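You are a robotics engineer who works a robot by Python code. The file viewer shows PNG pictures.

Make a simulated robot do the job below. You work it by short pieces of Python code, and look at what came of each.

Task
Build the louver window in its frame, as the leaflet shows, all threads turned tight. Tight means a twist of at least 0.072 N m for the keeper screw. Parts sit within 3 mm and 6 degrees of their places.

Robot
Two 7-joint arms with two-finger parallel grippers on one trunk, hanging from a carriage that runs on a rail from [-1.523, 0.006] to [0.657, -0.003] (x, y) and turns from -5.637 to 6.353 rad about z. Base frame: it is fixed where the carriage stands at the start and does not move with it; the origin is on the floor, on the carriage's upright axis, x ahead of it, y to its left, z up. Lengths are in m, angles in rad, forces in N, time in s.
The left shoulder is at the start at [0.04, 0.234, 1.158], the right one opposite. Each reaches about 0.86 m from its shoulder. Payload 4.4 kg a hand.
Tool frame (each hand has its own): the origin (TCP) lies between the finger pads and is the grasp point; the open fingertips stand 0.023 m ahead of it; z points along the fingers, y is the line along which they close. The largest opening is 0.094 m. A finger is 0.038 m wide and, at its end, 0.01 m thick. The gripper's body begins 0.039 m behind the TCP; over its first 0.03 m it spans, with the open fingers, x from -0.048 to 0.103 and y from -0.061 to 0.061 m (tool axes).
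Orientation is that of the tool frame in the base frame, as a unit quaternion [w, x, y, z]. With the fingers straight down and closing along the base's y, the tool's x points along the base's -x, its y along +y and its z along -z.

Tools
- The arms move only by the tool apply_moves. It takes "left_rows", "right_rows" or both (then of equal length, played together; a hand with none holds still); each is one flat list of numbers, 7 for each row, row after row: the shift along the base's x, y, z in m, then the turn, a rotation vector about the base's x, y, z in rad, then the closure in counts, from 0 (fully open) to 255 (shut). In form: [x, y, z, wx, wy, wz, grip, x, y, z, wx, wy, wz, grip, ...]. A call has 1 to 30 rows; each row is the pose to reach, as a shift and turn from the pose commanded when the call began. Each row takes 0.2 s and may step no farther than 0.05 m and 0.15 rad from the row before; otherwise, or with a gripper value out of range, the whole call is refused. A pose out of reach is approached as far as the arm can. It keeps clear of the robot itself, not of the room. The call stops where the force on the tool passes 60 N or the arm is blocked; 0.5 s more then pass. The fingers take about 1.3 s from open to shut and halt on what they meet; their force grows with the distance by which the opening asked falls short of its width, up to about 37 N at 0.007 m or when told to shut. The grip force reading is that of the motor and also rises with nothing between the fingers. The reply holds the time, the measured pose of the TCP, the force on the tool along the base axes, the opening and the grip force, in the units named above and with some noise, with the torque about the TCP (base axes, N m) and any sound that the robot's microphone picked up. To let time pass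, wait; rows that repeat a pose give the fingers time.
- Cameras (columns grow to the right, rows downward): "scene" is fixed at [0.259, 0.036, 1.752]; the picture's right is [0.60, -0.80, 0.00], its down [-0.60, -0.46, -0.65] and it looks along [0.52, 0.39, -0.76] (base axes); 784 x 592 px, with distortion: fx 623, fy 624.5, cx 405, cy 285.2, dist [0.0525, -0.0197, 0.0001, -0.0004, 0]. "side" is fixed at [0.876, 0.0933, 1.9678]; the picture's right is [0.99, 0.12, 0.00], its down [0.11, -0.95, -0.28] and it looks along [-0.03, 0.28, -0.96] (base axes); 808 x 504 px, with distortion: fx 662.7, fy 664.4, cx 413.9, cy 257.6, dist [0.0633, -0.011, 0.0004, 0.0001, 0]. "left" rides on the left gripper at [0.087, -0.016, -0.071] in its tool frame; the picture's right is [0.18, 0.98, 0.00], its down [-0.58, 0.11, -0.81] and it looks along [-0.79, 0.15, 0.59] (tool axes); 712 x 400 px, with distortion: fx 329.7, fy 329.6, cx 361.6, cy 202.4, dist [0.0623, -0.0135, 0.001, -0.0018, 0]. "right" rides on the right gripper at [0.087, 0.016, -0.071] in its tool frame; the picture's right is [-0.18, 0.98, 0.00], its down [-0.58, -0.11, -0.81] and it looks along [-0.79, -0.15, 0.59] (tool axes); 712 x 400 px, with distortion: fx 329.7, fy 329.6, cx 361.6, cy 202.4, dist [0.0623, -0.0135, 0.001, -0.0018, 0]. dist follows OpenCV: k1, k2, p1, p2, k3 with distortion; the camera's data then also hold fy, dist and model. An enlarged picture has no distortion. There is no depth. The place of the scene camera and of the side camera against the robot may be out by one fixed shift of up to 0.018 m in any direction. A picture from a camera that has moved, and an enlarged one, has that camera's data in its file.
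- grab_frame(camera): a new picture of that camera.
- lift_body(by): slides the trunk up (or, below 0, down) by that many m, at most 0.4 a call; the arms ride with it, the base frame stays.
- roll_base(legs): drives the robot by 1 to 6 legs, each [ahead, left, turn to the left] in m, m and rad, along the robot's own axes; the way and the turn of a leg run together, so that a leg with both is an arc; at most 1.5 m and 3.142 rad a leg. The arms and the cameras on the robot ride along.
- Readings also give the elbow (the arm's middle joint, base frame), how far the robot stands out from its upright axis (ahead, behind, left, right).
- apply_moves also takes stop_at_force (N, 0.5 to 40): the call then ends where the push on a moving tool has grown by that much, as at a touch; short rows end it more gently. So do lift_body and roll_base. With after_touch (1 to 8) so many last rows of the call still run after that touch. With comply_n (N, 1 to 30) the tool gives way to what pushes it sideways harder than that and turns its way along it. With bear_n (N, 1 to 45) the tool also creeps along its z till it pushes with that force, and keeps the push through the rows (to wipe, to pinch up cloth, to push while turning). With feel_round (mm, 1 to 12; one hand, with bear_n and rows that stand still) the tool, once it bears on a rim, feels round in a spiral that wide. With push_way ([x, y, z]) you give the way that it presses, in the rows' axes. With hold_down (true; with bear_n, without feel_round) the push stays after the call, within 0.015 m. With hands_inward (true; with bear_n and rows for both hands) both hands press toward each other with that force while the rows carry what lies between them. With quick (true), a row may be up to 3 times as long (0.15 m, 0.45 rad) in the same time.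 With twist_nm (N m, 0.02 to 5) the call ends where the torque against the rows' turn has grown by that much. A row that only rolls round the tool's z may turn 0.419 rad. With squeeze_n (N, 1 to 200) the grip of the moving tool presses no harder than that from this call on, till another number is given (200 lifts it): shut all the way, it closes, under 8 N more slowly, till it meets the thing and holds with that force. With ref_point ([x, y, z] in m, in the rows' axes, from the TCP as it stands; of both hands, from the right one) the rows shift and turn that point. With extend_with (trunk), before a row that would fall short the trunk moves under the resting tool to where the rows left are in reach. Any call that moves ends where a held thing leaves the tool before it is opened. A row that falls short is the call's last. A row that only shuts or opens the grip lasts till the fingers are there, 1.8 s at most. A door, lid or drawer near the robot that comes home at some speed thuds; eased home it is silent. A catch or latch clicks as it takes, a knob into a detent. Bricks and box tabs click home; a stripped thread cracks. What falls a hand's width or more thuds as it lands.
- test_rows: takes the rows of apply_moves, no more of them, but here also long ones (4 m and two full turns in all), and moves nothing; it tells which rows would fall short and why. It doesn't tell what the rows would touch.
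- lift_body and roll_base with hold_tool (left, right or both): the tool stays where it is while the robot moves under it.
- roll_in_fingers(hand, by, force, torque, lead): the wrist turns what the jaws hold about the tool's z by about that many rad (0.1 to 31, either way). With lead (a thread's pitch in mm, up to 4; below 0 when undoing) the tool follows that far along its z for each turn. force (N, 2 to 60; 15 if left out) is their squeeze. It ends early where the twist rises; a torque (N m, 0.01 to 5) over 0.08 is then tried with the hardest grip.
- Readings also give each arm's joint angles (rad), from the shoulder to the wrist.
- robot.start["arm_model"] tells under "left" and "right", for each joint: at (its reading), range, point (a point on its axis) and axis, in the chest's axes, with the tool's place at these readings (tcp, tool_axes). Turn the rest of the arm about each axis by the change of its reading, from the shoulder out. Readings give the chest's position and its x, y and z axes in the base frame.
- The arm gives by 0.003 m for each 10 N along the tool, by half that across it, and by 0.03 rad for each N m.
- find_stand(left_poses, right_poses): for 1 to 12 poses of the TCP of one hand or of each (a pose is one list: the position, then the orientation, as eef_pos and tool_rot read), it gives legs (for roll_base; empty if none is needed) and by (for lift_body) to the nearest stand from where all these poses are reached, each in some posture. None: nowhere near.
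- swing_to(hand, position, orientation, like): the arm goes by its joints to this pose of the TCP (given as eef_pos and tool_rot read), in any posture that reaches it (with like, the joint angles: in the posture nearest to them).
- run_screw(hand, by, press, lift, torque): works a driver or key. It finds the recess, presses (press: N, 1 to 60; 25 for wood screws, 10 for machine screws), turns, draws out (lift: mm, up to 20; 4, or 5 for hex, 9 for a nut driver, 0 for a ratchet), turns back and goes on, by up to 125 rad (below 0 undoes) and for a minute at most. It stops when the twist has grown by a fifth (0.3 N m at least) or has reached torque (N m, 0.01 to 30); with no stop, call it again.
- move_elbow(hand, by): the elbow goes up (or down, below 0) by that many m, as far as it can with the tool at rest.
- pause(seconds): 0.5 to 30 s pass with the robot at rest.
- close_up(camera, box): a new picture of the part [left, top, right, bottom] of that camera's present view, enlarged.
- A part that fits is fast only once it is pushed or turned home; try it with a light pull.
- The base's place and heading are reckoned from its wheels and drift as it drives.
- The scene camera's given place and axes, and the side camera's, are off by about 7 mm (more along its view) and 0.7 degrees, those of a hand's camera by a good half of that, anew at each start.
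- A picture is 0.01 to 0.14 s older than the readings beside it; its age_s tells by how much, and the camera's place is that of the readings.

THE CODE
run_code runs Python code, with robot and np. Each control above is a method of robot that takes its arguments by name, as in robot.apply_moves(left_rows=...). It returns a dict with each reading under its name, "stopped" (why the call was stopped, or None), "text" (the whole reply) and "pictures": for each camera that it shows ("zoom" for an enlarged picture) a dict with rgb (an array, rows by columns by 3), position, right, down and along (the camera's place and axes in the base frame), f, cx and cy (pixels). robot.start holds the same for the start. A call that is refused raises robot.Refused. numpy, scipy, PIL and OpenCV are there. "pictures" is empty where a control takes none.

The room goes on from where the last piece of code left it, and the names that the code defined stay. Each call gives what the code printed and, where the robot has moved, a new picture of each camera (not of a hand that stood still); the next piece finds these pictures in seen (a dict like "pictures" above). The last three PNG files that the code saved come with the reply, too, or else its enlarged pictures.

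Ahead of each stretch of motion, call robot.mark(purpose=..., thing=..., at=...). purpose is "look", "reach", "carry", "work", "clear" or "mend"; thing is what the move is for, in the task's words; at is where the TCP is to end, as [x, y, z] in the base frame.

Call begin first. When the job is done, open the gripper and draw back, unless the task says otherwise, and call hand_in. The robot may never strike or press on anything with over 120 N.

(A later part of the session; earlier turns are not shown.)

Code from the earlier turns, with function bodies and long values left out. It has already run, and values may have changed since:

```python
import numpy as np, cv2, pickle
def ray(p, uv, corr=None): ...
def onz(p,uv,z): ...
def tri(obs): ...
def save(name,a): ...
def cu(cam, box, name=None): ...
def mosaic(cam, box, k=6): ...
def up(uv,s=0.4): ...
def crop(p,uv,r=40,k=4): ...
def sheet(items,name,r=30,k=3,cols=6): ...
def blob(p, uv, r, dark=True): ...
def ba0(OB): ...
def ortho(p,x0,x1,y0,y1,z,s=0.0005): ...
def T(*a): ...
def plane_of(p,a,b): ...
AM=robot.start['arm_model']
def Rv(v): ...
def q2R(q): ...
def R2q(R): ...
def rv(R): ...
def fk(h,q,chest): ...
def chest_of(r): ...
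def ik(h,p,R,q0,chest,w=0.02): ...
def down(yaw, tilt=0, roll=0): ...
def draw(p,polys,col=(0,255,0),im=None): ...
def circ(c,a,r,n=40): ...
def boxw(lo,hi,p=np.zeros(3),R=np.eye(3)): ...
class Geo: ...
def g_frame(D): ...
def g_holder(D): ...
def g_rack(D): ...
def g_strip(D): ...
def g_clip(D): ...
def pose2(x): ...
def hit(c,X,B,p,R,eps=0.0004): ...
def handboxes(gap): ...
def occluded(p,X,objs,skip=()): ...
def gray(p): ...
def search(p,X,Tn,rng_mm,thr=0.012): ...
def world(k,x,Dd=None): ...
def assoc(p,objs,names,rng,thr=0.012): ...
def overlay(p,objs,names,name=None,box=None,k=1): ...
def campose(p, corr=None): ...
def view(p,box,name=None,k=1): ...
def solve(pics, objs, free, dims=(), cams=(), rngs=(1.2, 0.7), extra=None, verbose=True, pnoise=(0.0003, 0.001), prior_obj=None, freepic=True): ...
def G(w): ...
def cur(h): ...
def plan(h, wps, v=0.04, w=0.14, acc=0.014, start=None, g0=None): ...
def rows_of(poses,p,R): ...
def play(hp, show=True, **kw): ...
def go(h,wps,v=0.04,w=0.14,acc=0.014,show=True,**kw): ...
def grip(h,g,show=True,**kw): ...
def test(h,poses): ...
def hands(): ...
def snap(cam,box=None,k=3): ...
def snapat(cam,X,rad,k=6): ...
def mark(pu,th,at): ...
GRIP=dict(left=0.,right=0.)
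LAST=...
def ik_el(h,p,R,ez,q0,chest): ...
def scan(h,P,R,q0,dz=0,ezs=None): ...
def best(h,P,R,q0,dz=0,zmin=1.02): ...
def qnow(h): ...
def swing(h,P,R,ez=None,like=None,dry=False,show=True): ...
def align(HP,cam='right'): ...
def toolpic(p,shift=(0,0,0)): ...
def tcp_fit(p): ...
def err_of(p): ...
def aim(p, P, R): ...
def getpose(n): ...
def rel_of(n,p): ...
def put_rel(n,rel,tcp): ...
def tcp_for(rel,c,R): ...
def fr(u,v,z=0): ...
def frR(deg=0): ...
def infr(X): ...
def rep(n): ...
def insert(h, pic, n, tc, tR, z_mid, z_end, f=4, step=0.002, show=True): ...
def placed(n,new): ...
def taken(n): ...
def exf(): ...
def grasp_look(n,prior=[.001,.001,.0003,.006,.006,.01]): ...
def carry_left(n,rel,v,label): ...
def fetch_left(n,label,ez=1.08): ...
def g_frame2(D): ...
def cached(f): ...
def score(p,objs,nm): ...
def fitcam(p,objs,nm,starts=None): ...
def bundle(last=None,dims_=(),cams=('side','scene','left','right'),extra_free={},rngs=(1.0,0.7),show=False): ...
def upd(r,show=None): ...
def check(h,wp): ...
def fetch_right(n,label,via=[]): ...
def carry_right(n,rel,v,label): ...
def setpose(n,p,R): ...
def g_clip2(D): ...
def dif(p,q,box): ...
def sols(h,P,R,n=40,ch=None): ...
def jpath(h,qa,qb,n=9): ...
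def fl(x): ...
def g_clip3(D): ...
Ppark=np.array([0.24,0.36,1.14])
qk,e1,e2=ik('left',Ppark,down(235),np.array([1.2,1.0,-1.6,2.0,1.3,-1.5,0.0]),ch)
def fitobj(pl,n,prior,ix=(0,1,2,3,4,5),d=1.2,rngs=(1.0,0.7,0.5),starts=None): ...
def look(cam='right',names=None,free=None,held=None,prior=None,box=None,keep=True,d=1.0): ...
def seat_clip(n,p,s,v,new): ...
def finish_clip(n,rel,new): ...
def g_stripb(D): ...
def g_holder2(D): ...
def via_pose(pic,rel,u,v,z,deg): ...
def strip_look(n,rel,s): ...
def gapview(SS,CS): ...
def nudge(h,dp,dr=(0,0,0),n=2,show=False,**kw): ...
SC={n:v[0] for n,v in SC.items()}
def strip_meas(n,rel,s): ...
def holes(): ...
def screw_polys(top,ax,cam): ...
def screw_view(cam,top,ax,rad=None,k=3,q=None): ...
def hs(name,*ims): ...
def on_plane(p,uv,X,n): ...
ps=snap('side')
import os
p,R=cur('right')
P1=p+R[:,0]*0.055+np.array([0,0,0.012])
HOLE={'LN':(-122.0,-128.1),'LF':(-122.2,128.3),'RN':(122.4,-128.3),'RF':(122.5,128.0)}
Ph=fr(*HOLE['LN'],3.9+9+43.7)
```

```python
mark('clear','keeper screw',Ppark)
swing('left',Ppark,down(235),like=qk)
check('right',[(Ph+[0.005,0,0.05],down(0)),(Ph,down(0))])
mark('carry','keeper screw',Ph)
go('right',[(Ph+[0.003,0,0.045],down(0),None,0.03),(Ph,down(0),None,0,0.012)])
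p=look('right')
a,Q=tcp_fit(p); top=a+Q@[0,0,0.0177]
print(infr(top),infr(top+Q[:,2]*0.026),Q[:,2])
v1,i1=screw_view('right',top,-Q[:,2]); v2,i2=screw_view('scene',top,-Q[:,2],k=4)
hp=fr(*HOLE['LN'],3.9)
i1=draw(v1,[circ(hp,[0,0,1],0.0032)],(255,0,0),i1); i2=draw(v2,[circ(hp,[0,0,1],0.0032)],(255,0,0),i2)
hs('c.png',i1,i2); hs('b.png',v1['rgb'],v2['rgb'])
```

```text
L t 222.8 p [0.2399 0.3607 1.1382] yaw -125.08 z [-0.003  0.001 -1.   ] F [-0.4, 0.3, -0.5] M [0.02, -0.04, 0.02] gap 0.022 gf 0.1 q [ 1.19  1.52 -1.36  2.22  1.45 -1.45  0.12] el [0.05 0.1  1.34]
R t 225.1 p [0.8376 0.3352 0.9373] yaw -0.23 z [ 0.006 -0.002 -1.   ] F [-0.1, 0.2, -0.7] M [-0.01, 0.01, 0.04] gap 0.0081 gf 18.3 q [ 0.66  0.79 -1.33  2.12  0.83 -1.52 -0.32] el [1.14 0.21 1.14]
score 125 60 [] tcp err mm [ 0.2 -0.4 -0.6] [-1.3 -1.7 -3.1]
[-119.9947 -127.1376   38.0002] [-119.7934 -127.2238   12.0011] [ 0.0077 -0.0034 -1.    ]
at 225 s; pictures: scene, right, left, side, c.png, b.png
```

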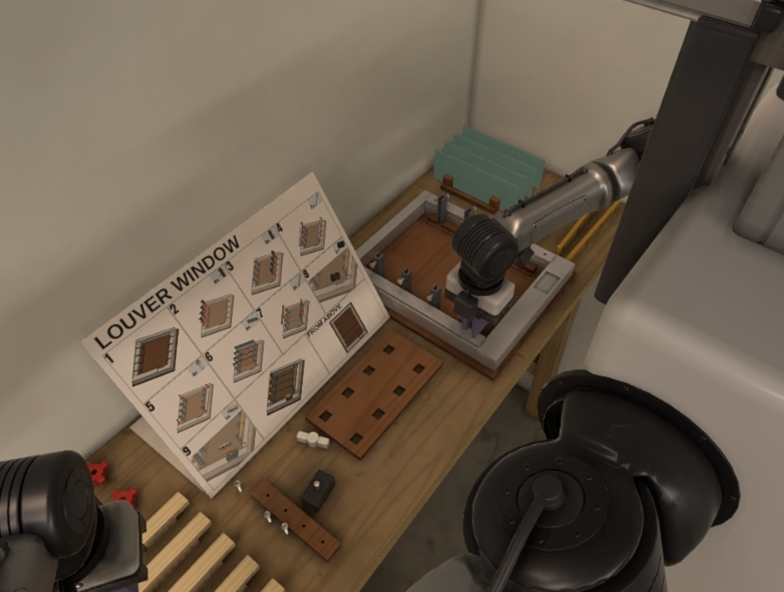

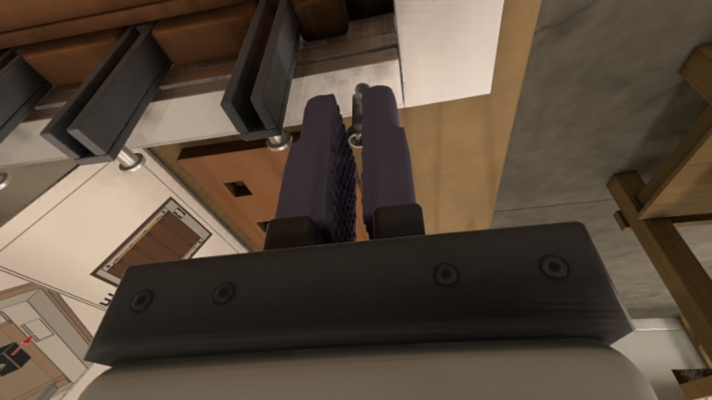

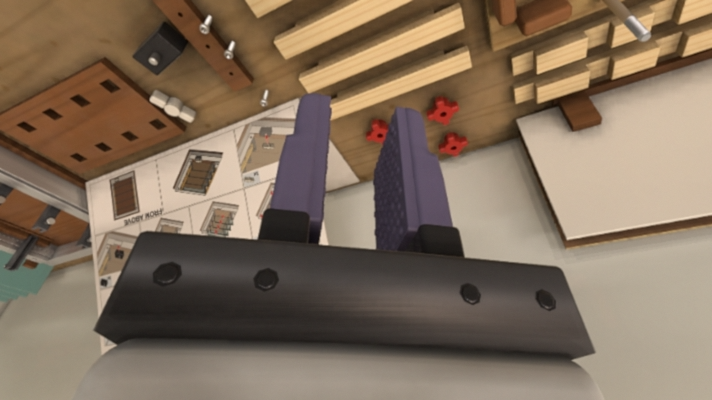

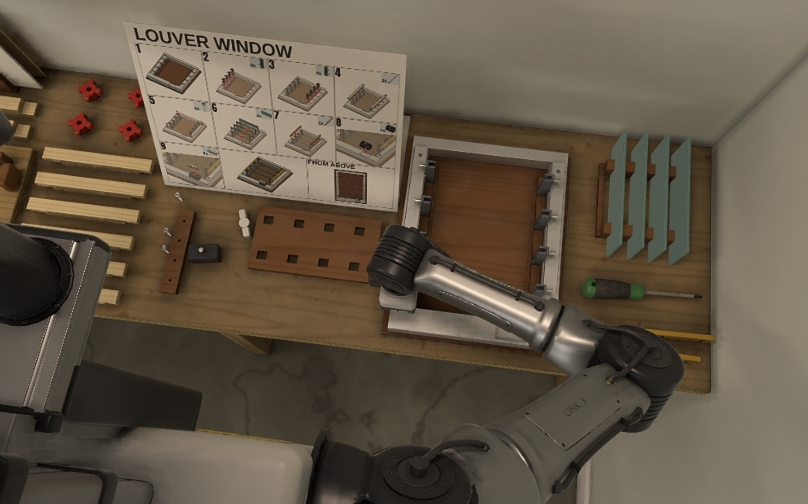

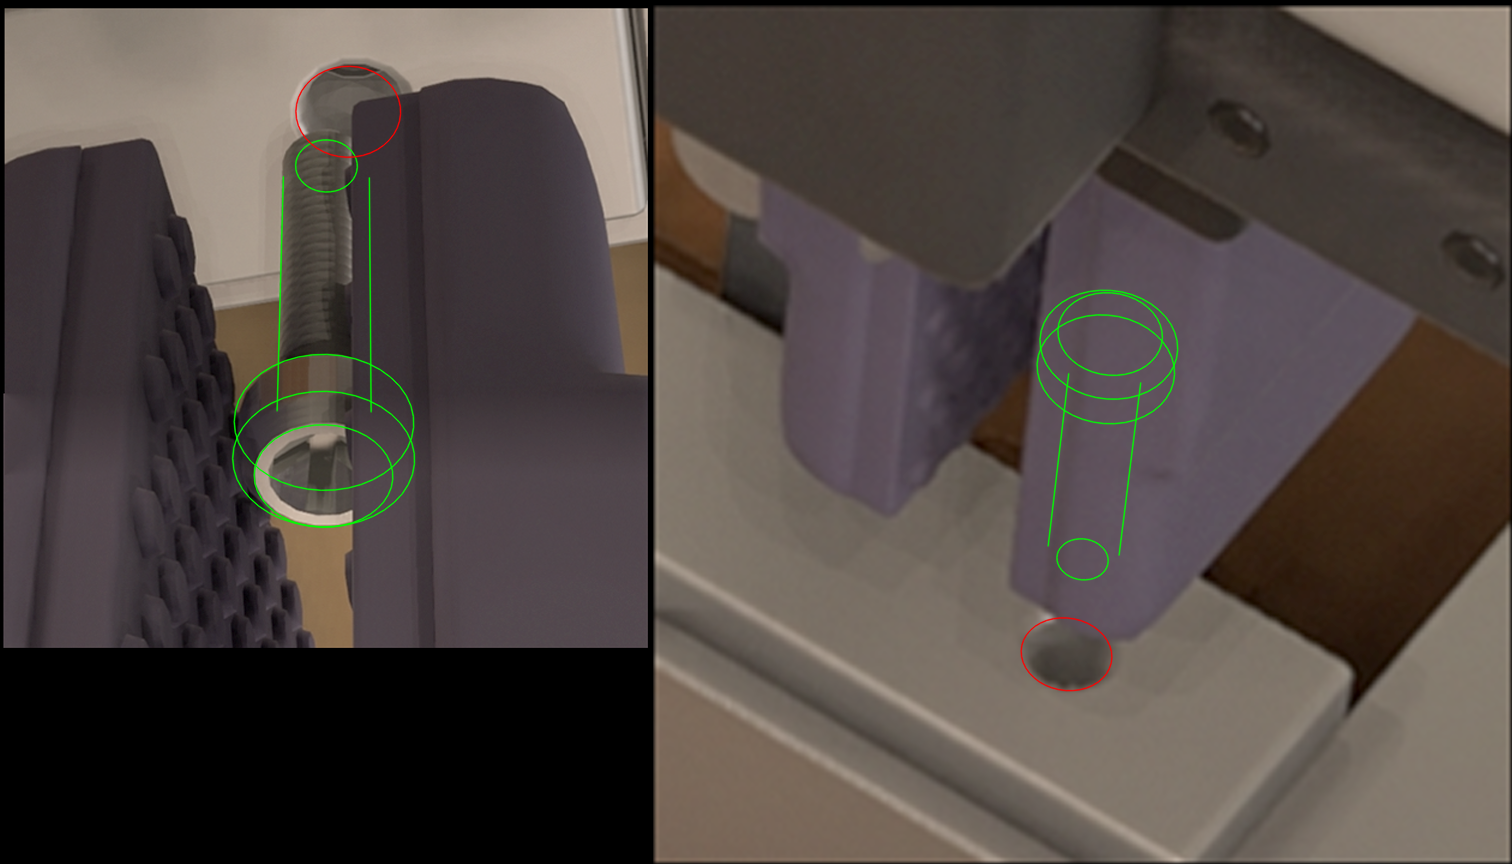

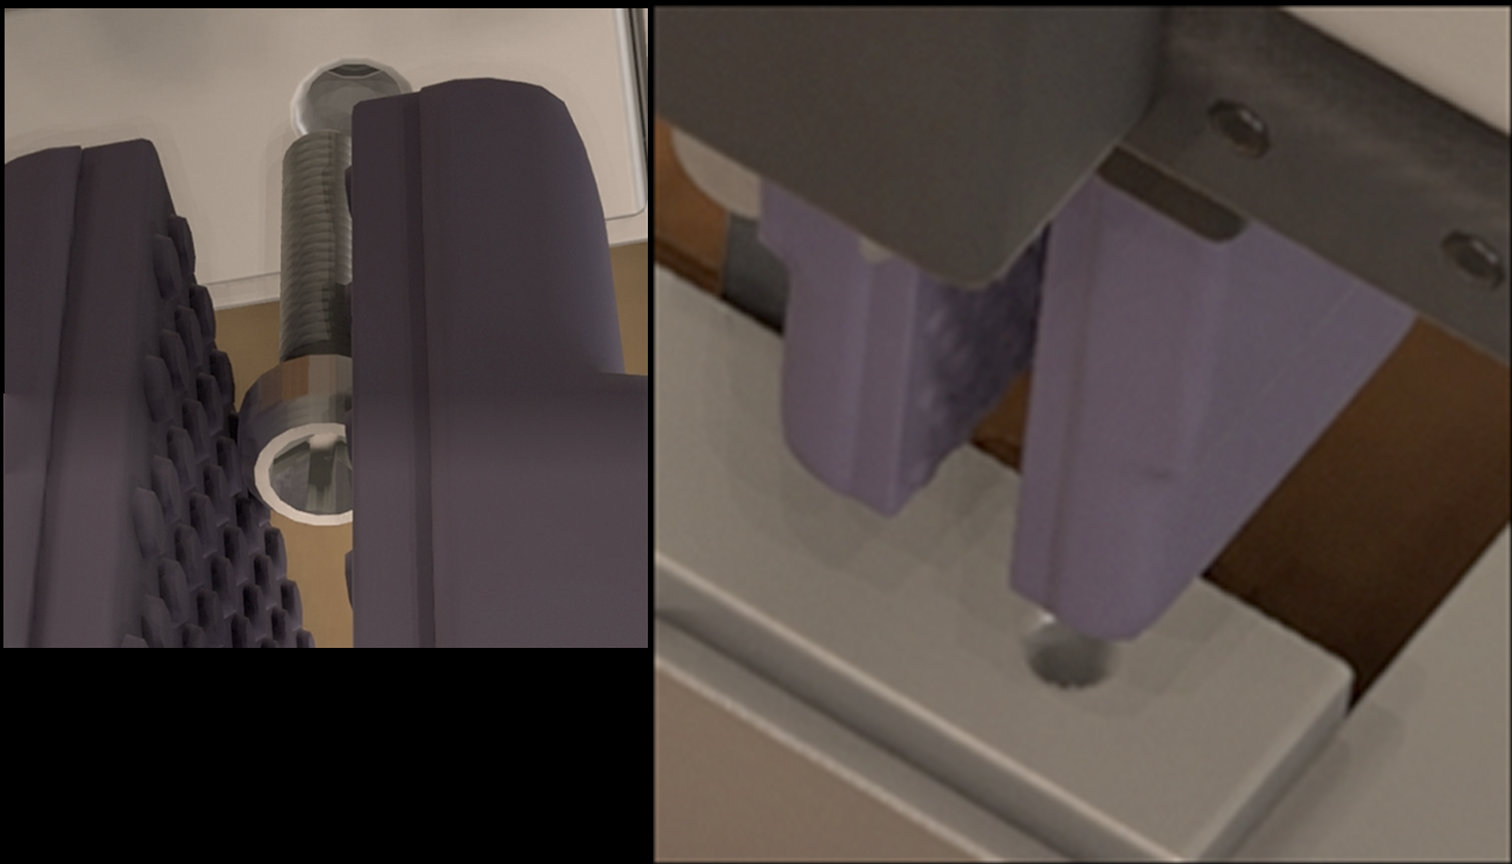

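```python
def screw_state(rel_top=(0,0,0.0177),rel_ax=(0,0,1.),hole='LN',cams=('right','scene'),name='c.png',p=None):
    p=p or look('right')
    a,Q=tcp_fit(p); top=a+Q@np.array(rel_top); ax=Q@np.array(rel_ax); tip=top+ax*0.026
    print('top',infr(top).round(2),'tip',infr(tip).round(2),'hole',HOLE[hole])
    hp=fr(*HOLE[hole],3.9); ims=[]
    for c in cams:
        v,i=screw_view(c,top,-ax,k=3); ims.append(draw(v,[circ(hp,[0,0,1],0.0032)],(255,0,0),i))
    hs(name,*ims); return p,top,tip
nudge('right',[-0.0022,-0.0009,-0.0052],n=3)
p,top,tip=screw_state()
```

```text
score 116 53 [] tcp err mm [-0.1 -0.4 -0. ] [-1.2 -1.1 -3.1]
top [-122.51 -129.11   33.28] tip [-122.32 -129.19    7.28] hole (-122.0, -128.1)
at 226 s; pictures: scene, right, side, c.png
```

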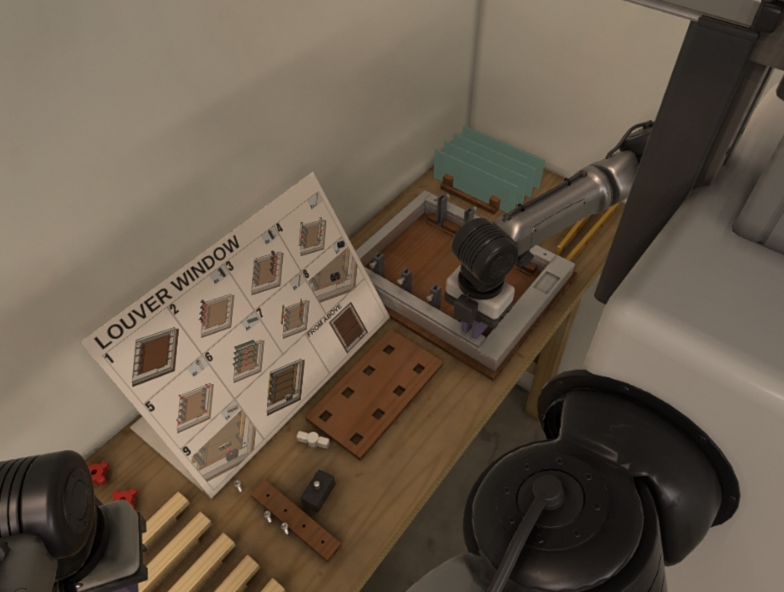

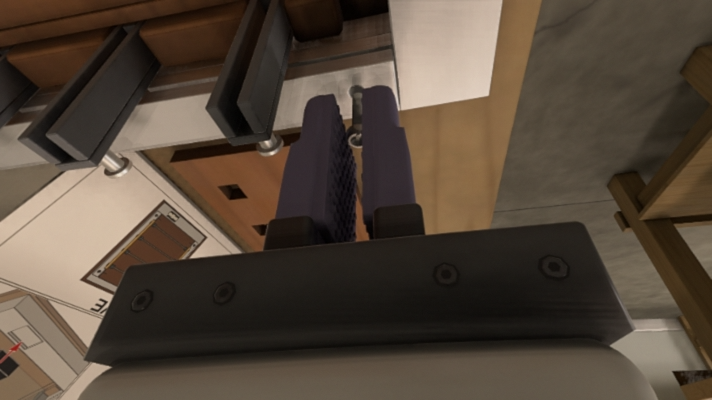

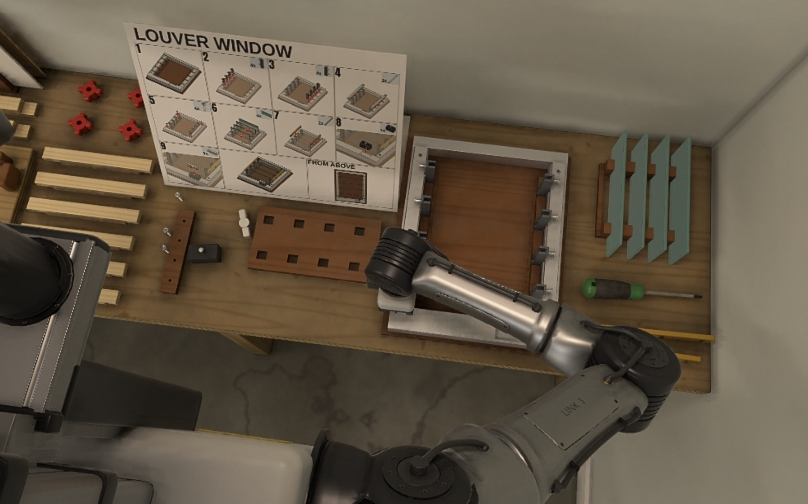

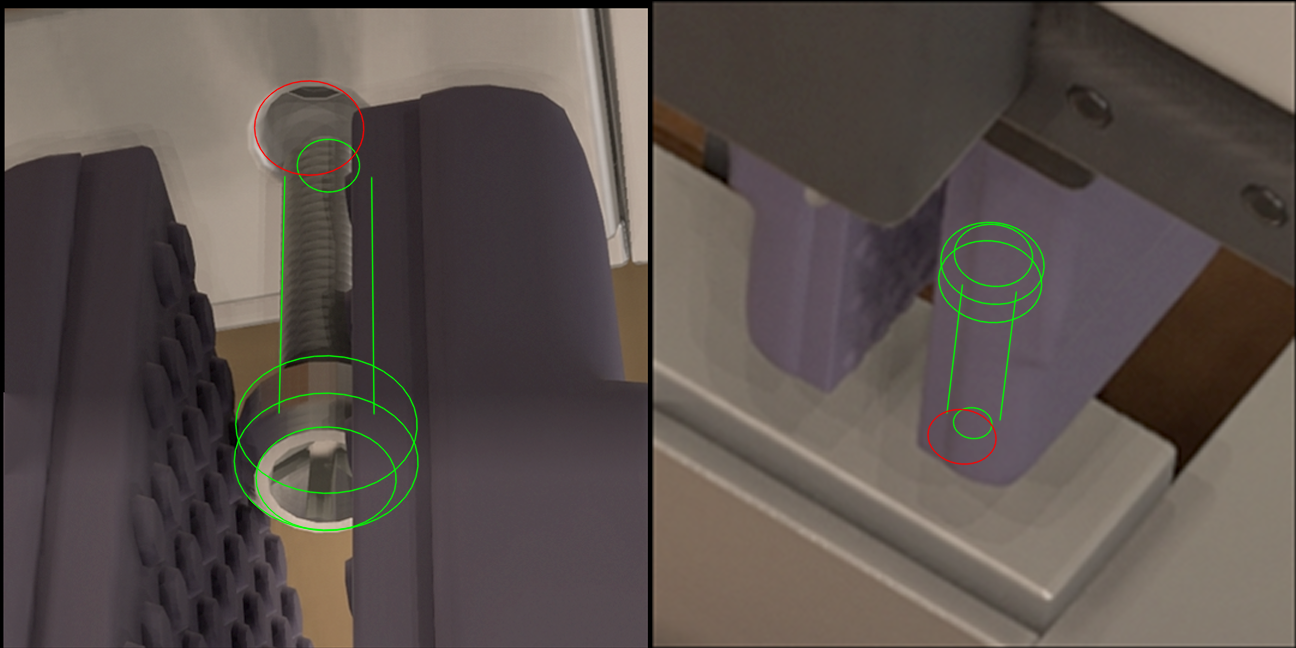

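```python
def sink(h,dxy,depth,step=0.0012,f=2.5,first=0.0008,show=True):
    rows=[]; z=[first,first*1.5]+list(np.arange(first*1.5+step,depth+step/2,step))
    for zz in z[:30]: rows+=[float(dxy[0]),float(dxy[1]),-float(zz),0,0,0,float(GRIP[h])]
    return upd(robot.apply_moves(**{h+'_rows':rows},stop_at_force=f),h if show else None)
sink('right',[0.0002,0.0008],0.017)
p,top,tip=screw_state()
```

```text
R t 229.1 p [0.8343 0.3334 0.9209] yaw -0.23 z [ 0.006 -0.002 -1.   ] F [-0.1, -0.9, 0.9] M [0.04, 0.01, 0.0] gap 0.0081 gf 18.8 q [ 0.65  0.77 -1.34  2.08  0.8  -1.5  -0.33] el [1.13 0.21 1.13]
  stopped: stopped in row 13 (right hand): the force on the tool changed by as much as was asked {}
score 111 41 [] tcp err mm [ 0.7  0.5 -1.4] [-1.3 -1.4 -3.5]
top [-122.89 -128.06   20.82] tip [-122.69 -128.15   -5.18] hole (-122.0, -128.1)
at 229 s; pictures: scene, right, side, c.png
```

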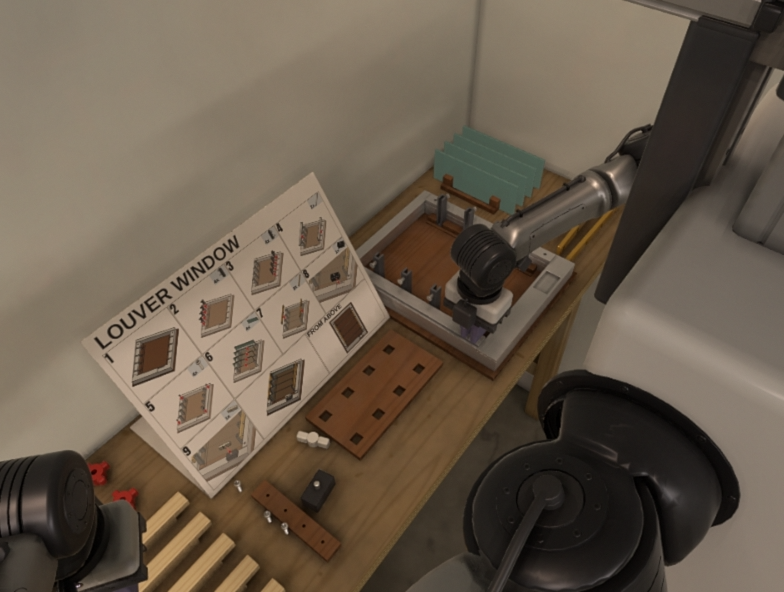

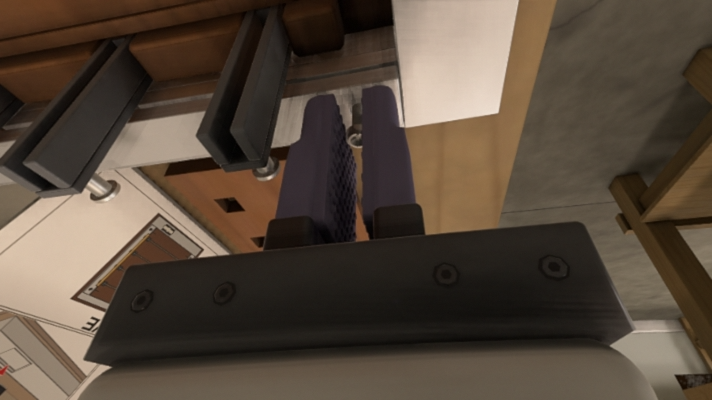

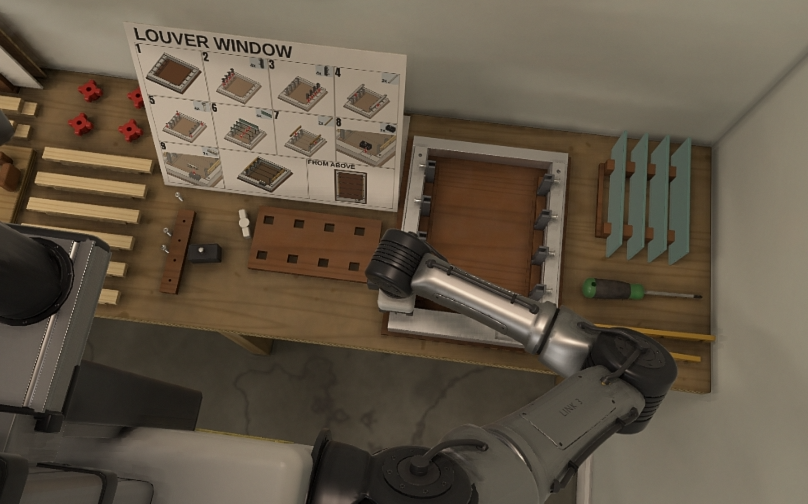

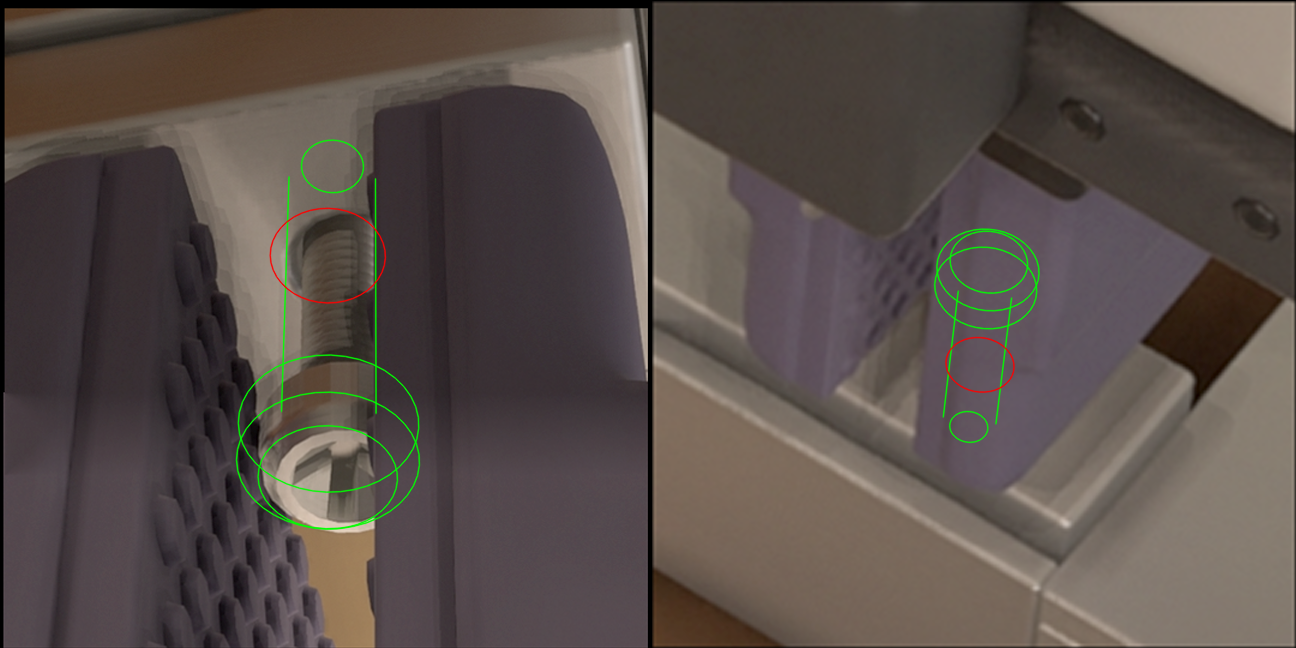

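```python
p0,R0=cur('right')
mark('work','keeper screw',p0)
rows=[]
for a in np.linspace(0,np.pi/2,7)[1:]: rows+=[0,0,0,*[float(x) for x in R0[:,2]*a],255.]
r=upd(robot.apply_moves(right_rows=rows,bear_n=3,twist_nm=0.15),'right'); print(r['text'][:300])
p,top,tip=screw_state()
```

```text
R t 230.8 p [0.8356 0.3344 0.9168] yaw -90.16 z [ 0.007 -0.004 -1.   ] F [-0.1, 0.0, 0.1] M [-0.02, 0.02, 0.0] gap 0.0081 gf 18.5 q [ 0.35  0.68 -0.97  2.07  0.67 -1.67  1.04] el [1.1  0.15 1.07]
time_s: 230.8
left_eef_pos: [0.2398, 0.3609, 1.1384]
left_tool_rot: [0.0, -0.461, 0.887, 0.001]
left_force: [-0.3, 0.3, -0.1]
left_ft_torque: [0.02, 0.02, -0.01]
left_finger_gap: 0.022
left_gripper_force: 0.0
left_joint angles: [1.194, 1.518, -1.361, 2.222, 1.452, -1.452, 0.119]
left_elbow: [0.0495,
score 77 34 [] tcp err mm [-0.6  0.1  0.8] [-1.1  1.8 -4. ]
top [-122.92 -127.5    18.89] tip [-122.78 -127.64   -7.11] hole (-122.0, -128.1)
at 231 s; pictures: scene, right, side, c.png
```

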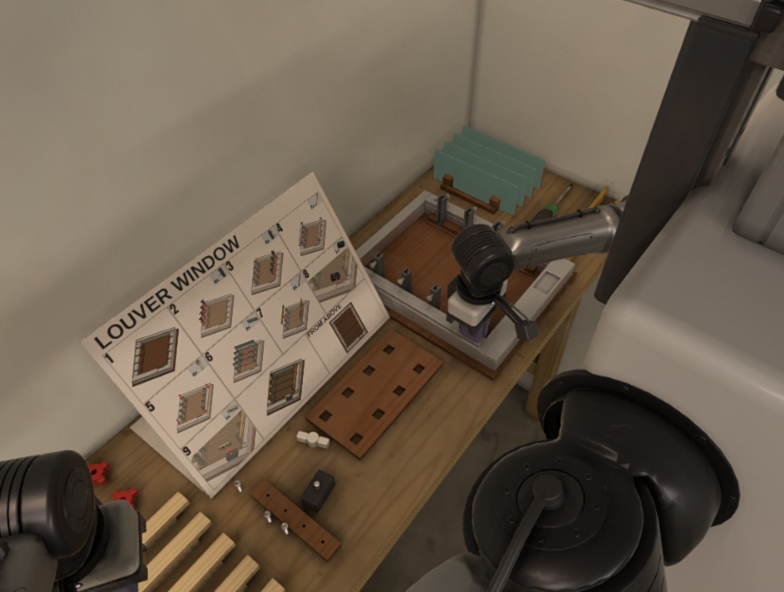

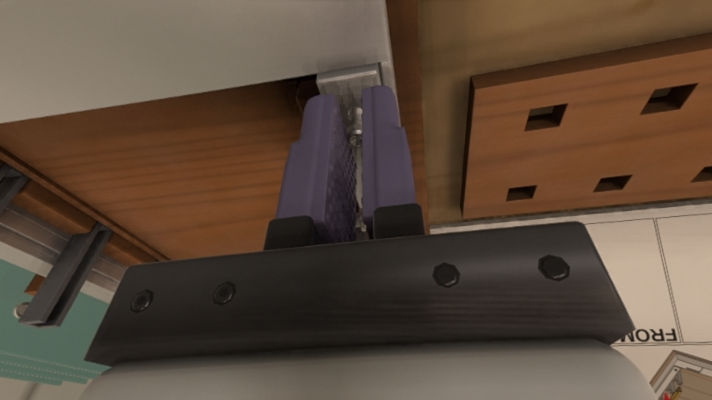

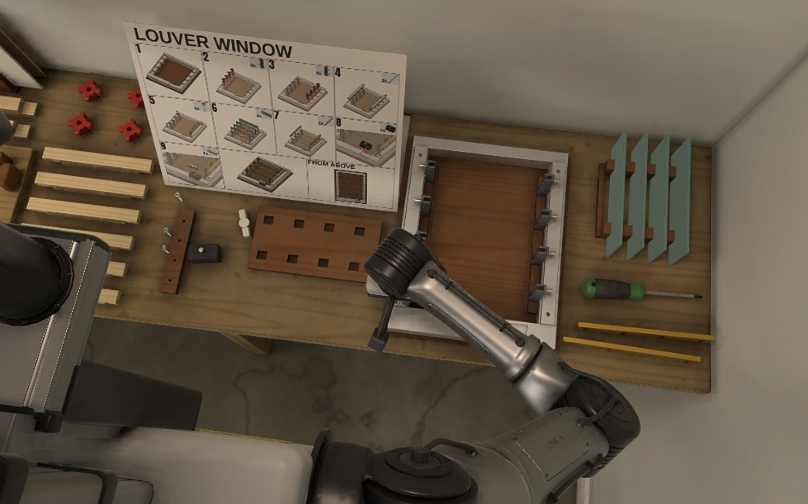

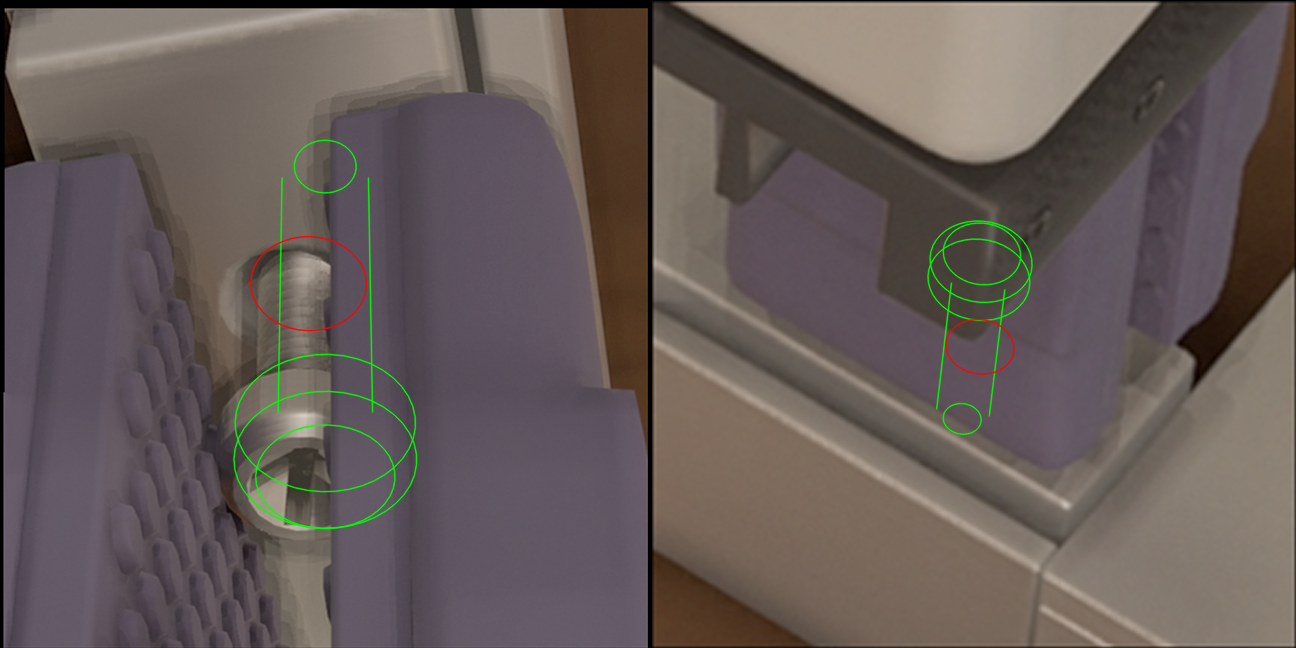

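```python
Rl=down(0,25)
Pg=SC['sc1']-Rl[:,2]*0.0170
ch=chest_of(LAST); print(ch)
import copy as _c
def ch_low(dz):
    c=_c.deepcopy(chest_of(LAST)); c=list(c); c[0]=np.array(c[0])+[0,0,dz]; return tuple(c)
for dz in(-0.1,-0.13,-0.16):
    for nm,P,R in(('sc1',Pg,Rl),('sc2',SC['sc2']+[0,0,0.0177],down(270)),('sc3',SC['sc3']+[0,0,0.0177],down(270)),('LF',fr(*HOLE['LF'],19)-Rl[:,2]*0.017,Rl),('RF',fr(*HOLE['RF'],36.7),down(0))):
        q=ik('right',P,R,qnow('right'),ch_low(dz)); q=q[0] if isinstance(q,tuple) else q
        a,b,pts,_=fk('right',q,ch_low(dz)); print(dz,nm,np.round(q,2),'err',(np.linalg.norm(a-P)*1e3).round(1),'el',pts[3].round(2))
print(np.array(AM['right']['range']))
```

```text
(array([ 0.6532, -0.0034,  1.3573]), array([[ 0.0203, -0.9998,  0.0001],
       [ 0.9998,  0.0203, -0.0001],
       [ 0.0001,  0.0001,  1.    ]]))
-0.1 sc1 [ 0.84 -0.23 -1.18  1.1   0.88 -1.26 -0.48] err 0.1 el [0.78 0.31 1.03]
-0.1 sc2 [ 0.8  -0.4  -1.23  1.05  0.63 -1.68  1.24] err 0.1 el [0.72 0.28 1.03]
-0.1 sc3 [ 0.68 -0.4  -1.17  1.18  0.49 -1.78  1.24] err 0.0 el [0.72 0.25 1.  ]
-0.1 LF [ 0.82  0.48 -0.78  1.32  1.22 -1.49 -1.06] err 0.0 el [1.05 0.29 1.04]
-0.1 RF [ 0.92  0.77 -0.9   1.19  1.08 -1.56 -1.32] err 0.1 el [1.14 0.27 1.1 ]
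-0.13 sc1 [ 0.87 -0.22 -1.17  1.16  0.9  -1.31 -0.43] err 0.1 el [0.79 0.32 1.01]
-0.13 sc2 [ 0.82 -0.4  -1.2   1.11  0.64 -1.76  1.26] err 0.1 el [0.72 0.29 1.01]
-0.13 sc3 [ 0.71 -0.4  -1.15  1.23  0.52 -1.85  1.27] err 0.0 el [0.72 0.26 0.98]
-0.13 LF [ 0.84  0.49 -0.77  1.37  1.24 -1.54 -1.02] err 0.0 el [1.05 0.3  1.02]
-0.13 RF [ 0.95  0.79 -0.88  1.24  1.1  -1.62 -1.3 ] err 0.1 el [1.14 0.27 1.08]
-0.16 sc1 [ 0.91 -0.21 -1.15  1.21  0.92 -1.37 -0.4 ] err 0.0 el [0.79 0.33 0.99]
-0.16 sc2 [ 0.86 -0.4  -1.19  1.16  0.68 -1.81  1.29] err 0.0 el [0.72 0.3  0.99]
-0.16 sc3 [ 0.76 -0.4  -1.16  1.28  0.58 -1.9   1.31] err 0.0 el [0.72 0.27 0.96]
-0.16 LF [ 0.88  0.5  -0.75  1.41  1.26 -1.59 -0.98] err 0.0 el [1.06 0.3  1.  ]
-0.16 RF [ 0.98  0.8  -0.87  1.27  1.11 -1.68 -1.29] err 0.0 el [1.15 0.27 1.06]
[[-1.1519  2.9671]
 [-0.4014  2.5656]
 [-2.5656  2.5656]
 [ 0.0349  2.5133]
 [-2.8623  2.8623]
 [-2.0071  2.0071]
 [-3.002   3.002 ]]
at 231 s; pictures: none, as the robot has not moved
```

```python
p0,R0=cur('right')
mark('clear','keeper screw',p0+[0,0,0.05])
grip('right',G(0.017),show=False)
Hh=Pg+[0,0,0.022]
wp=[(p0+[0,0,0.06],None,None,0.025,0.02),(Hh+[0.12,-0.02,0.105],down(-20,20),G(0.018),0.06),(Hh+[0,0,0.10],Rl,G(0.018))]
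check('right',wp)
mark('reach','keeper screw',Pg)
go('right',wp)
top0=fr(*HOLE['LN'],18.9)
v1,i1=screw_view('side',top0,np.array([0,0,1.]),k=3); v2,i2=screw_view('scene',top0,np.array([0,0,1.]),k=3)
hs('c.png',i1,i2); hs('b.png',v1['rgb'],v2['rgb'])
```

```text
R t 235.3 p [0.4275 0.4706 1.004 ] yaw -0.12 z [-0.425  0.    -0.905] F [0.1, -0.4, -0.6] M [0.03, 0.0, 0.01] gap 0.0169 gf 0.1 q [ 0.92 -0.2  -1.25  1.15  0.97 -1.25 -0.4 ] el [0.79 0.33 1.14]
at 235 s; pictures: scene, right, side, c.png, b.png
```

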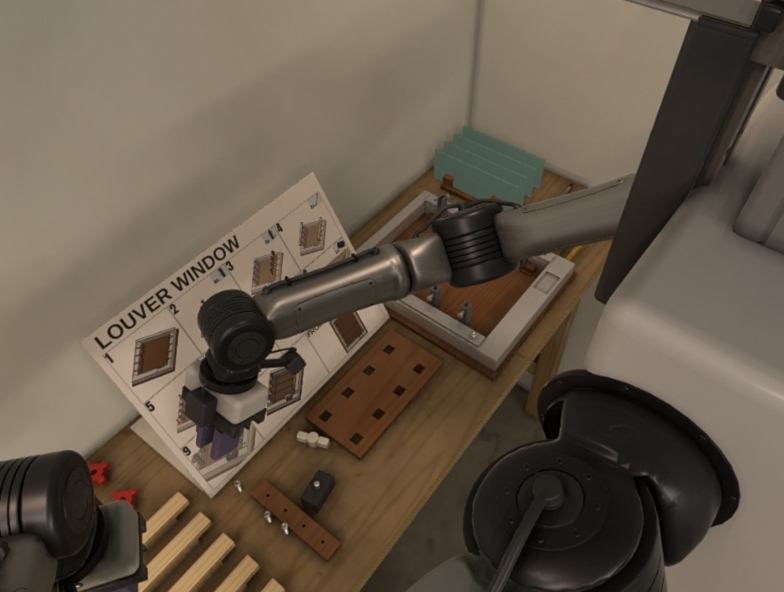

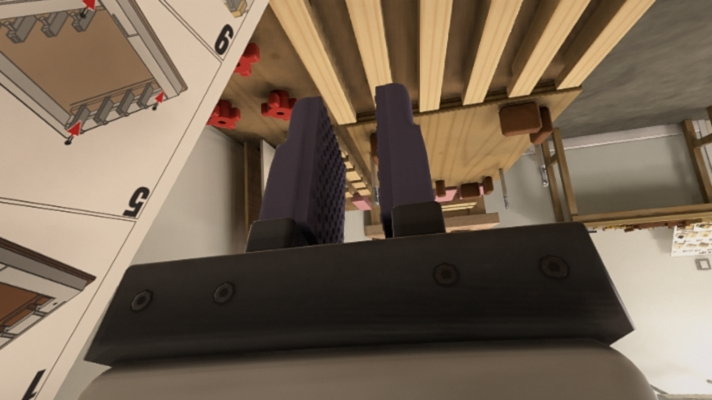

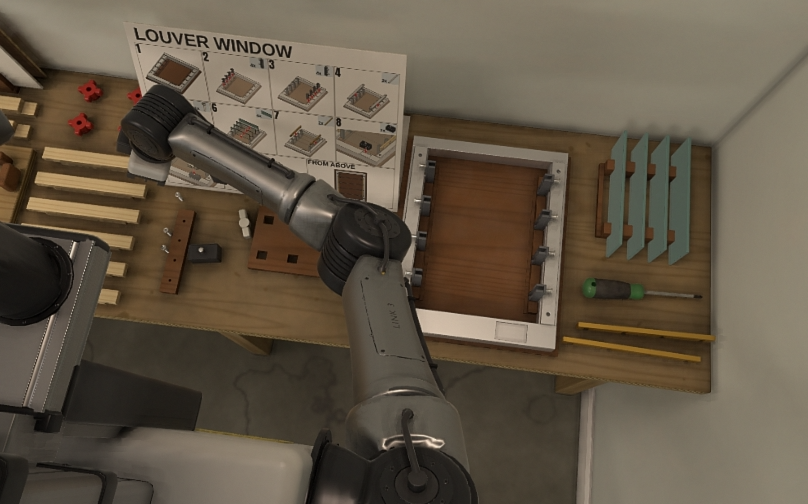

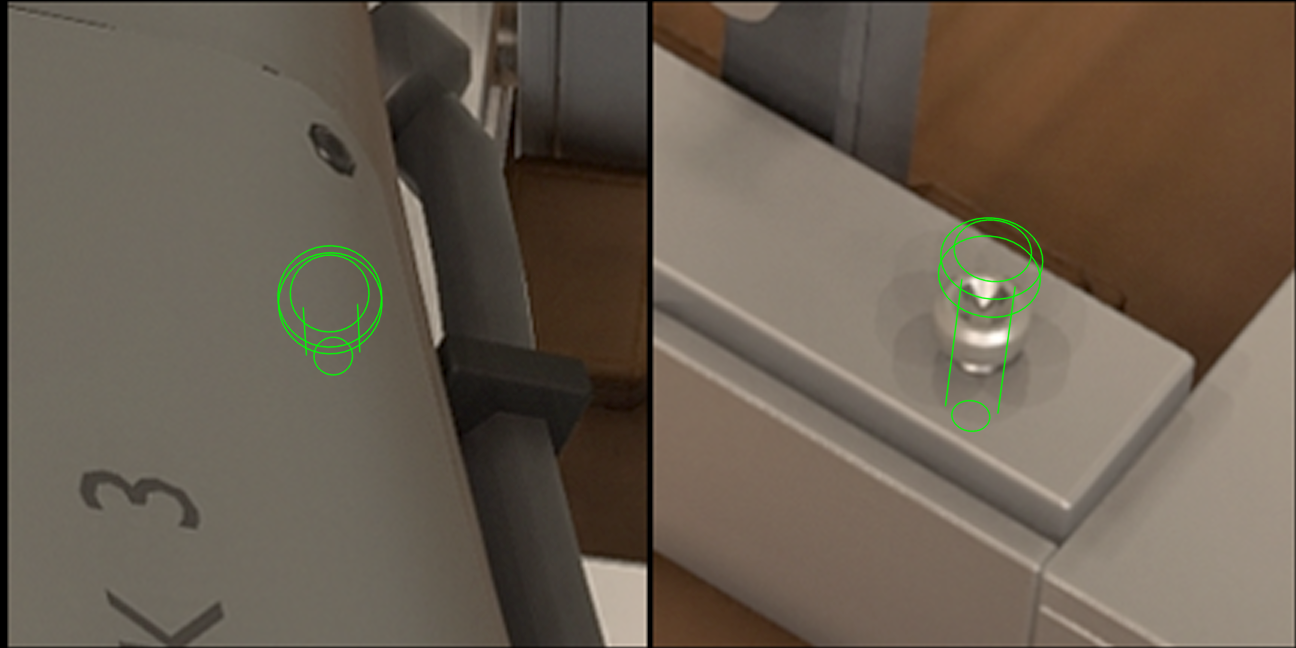

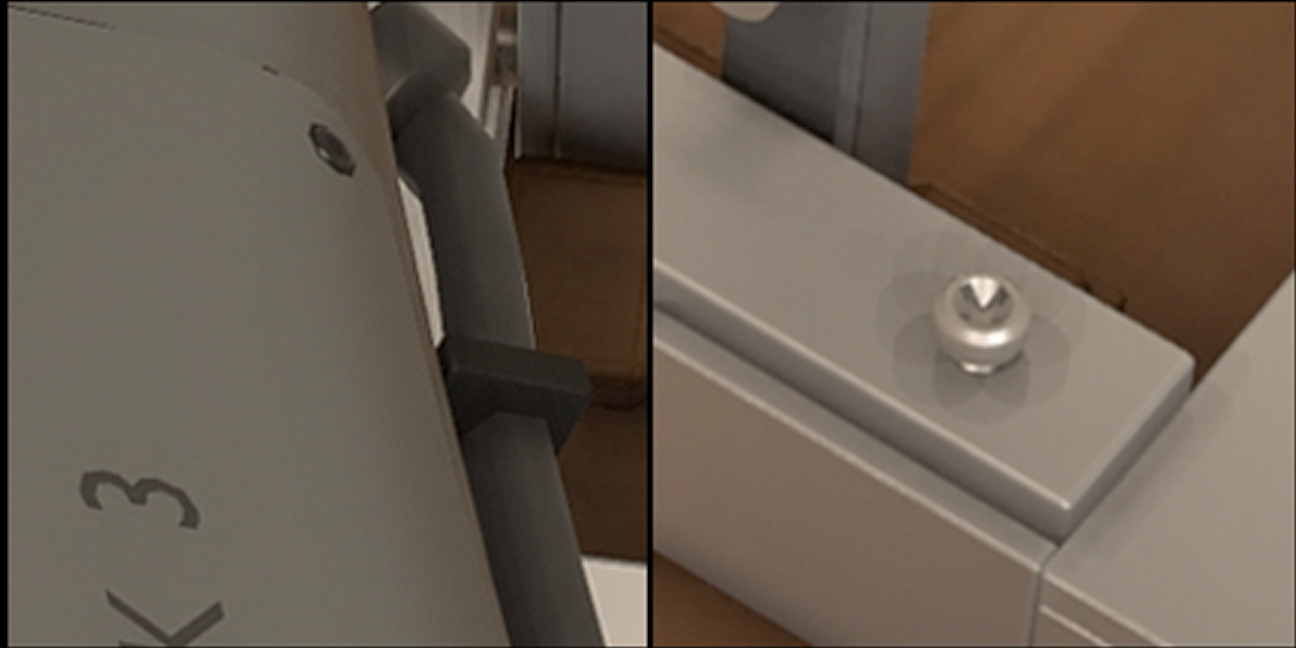

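```python
upd(robot.lift_body(by=-0.10),['left','right'])
p=look('right',names=['rack','holder'])
v0,i0=screw_view('right',SC['sc1'],np.array([0,0,1.]),rad=60)
v1,i1=screw_view('side',SC['sc1'],np.array([0,0,1.]),k=3); v2,i2=screw_view('scene',SC['sc1'],np.array([0,0,1.]),k=3)
hs('c.png',i0,i1,i2)
```

```text
L t 237.1 p [0.2406 0.3609 1.0402] yaw -125.08 z [-0.001  0.002 -1.   ] F [1.0, -0.4, -0.8] M [-0.01, 0.02, -0.04] gap 0.022 gf 0.0 q [ 1.23  1.52 -1.39  2.22  1.45 -1.45  0.12] el [0.05 0.1  1.24]
R t 237.1 p [0.4286 0.4709 0.905 ] yaw -0.25 z [-0.425  0.001 -0.905] F [0.4, 1.2, 0.1] M [-0.03, 0.02, -0.01] gap 0.0169 gf 0.0 q [ 0.92 -0.2  -1.26  1.15  0.98 -1.25 -0.39] el [0.79 0.33 1.05]
score 3 0 [] tcp err mm [0.1 0.1 0.5] [ 1.7 -0.9 -3.4]
at 237 s; pictures: scene, right, left, side
```

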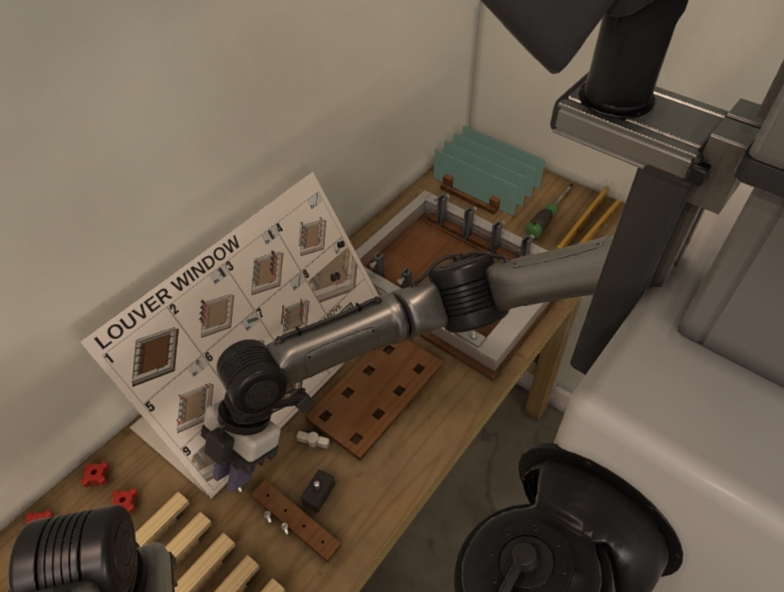

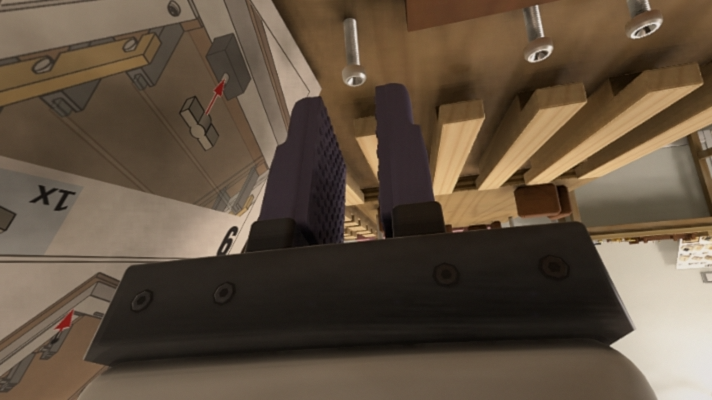

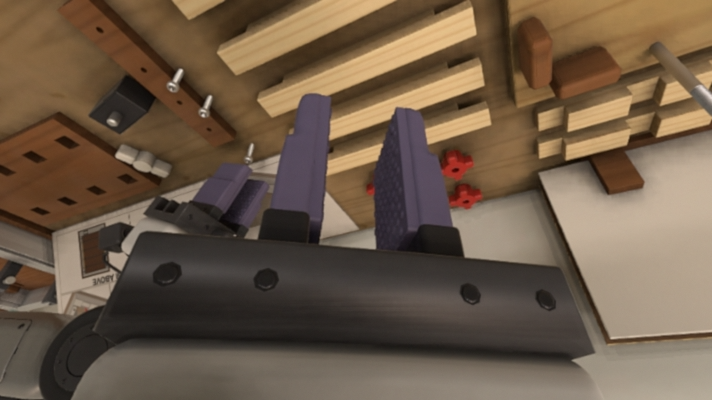

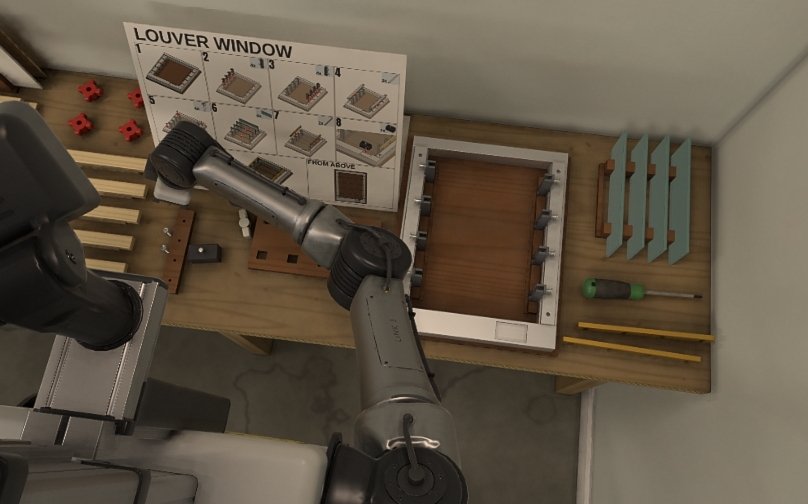

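```python
q=snap('right',[320,0,690,110],5)
im=q['rgb'].copy()
for n in('sc1','sc2','sc3'): im=draw(q,screw_polys(SC[n],[0,0,1.],campose(q)[1]),im=im)
save('c.png',np.vstack([im,q['rgb']]))
print(q['tcp'][0], q['position'])
```

```text
[0.4286 0.4709 0.905 ] [0.5373 0.4537 0.9329]
at 237 s; pictures: c.png
```

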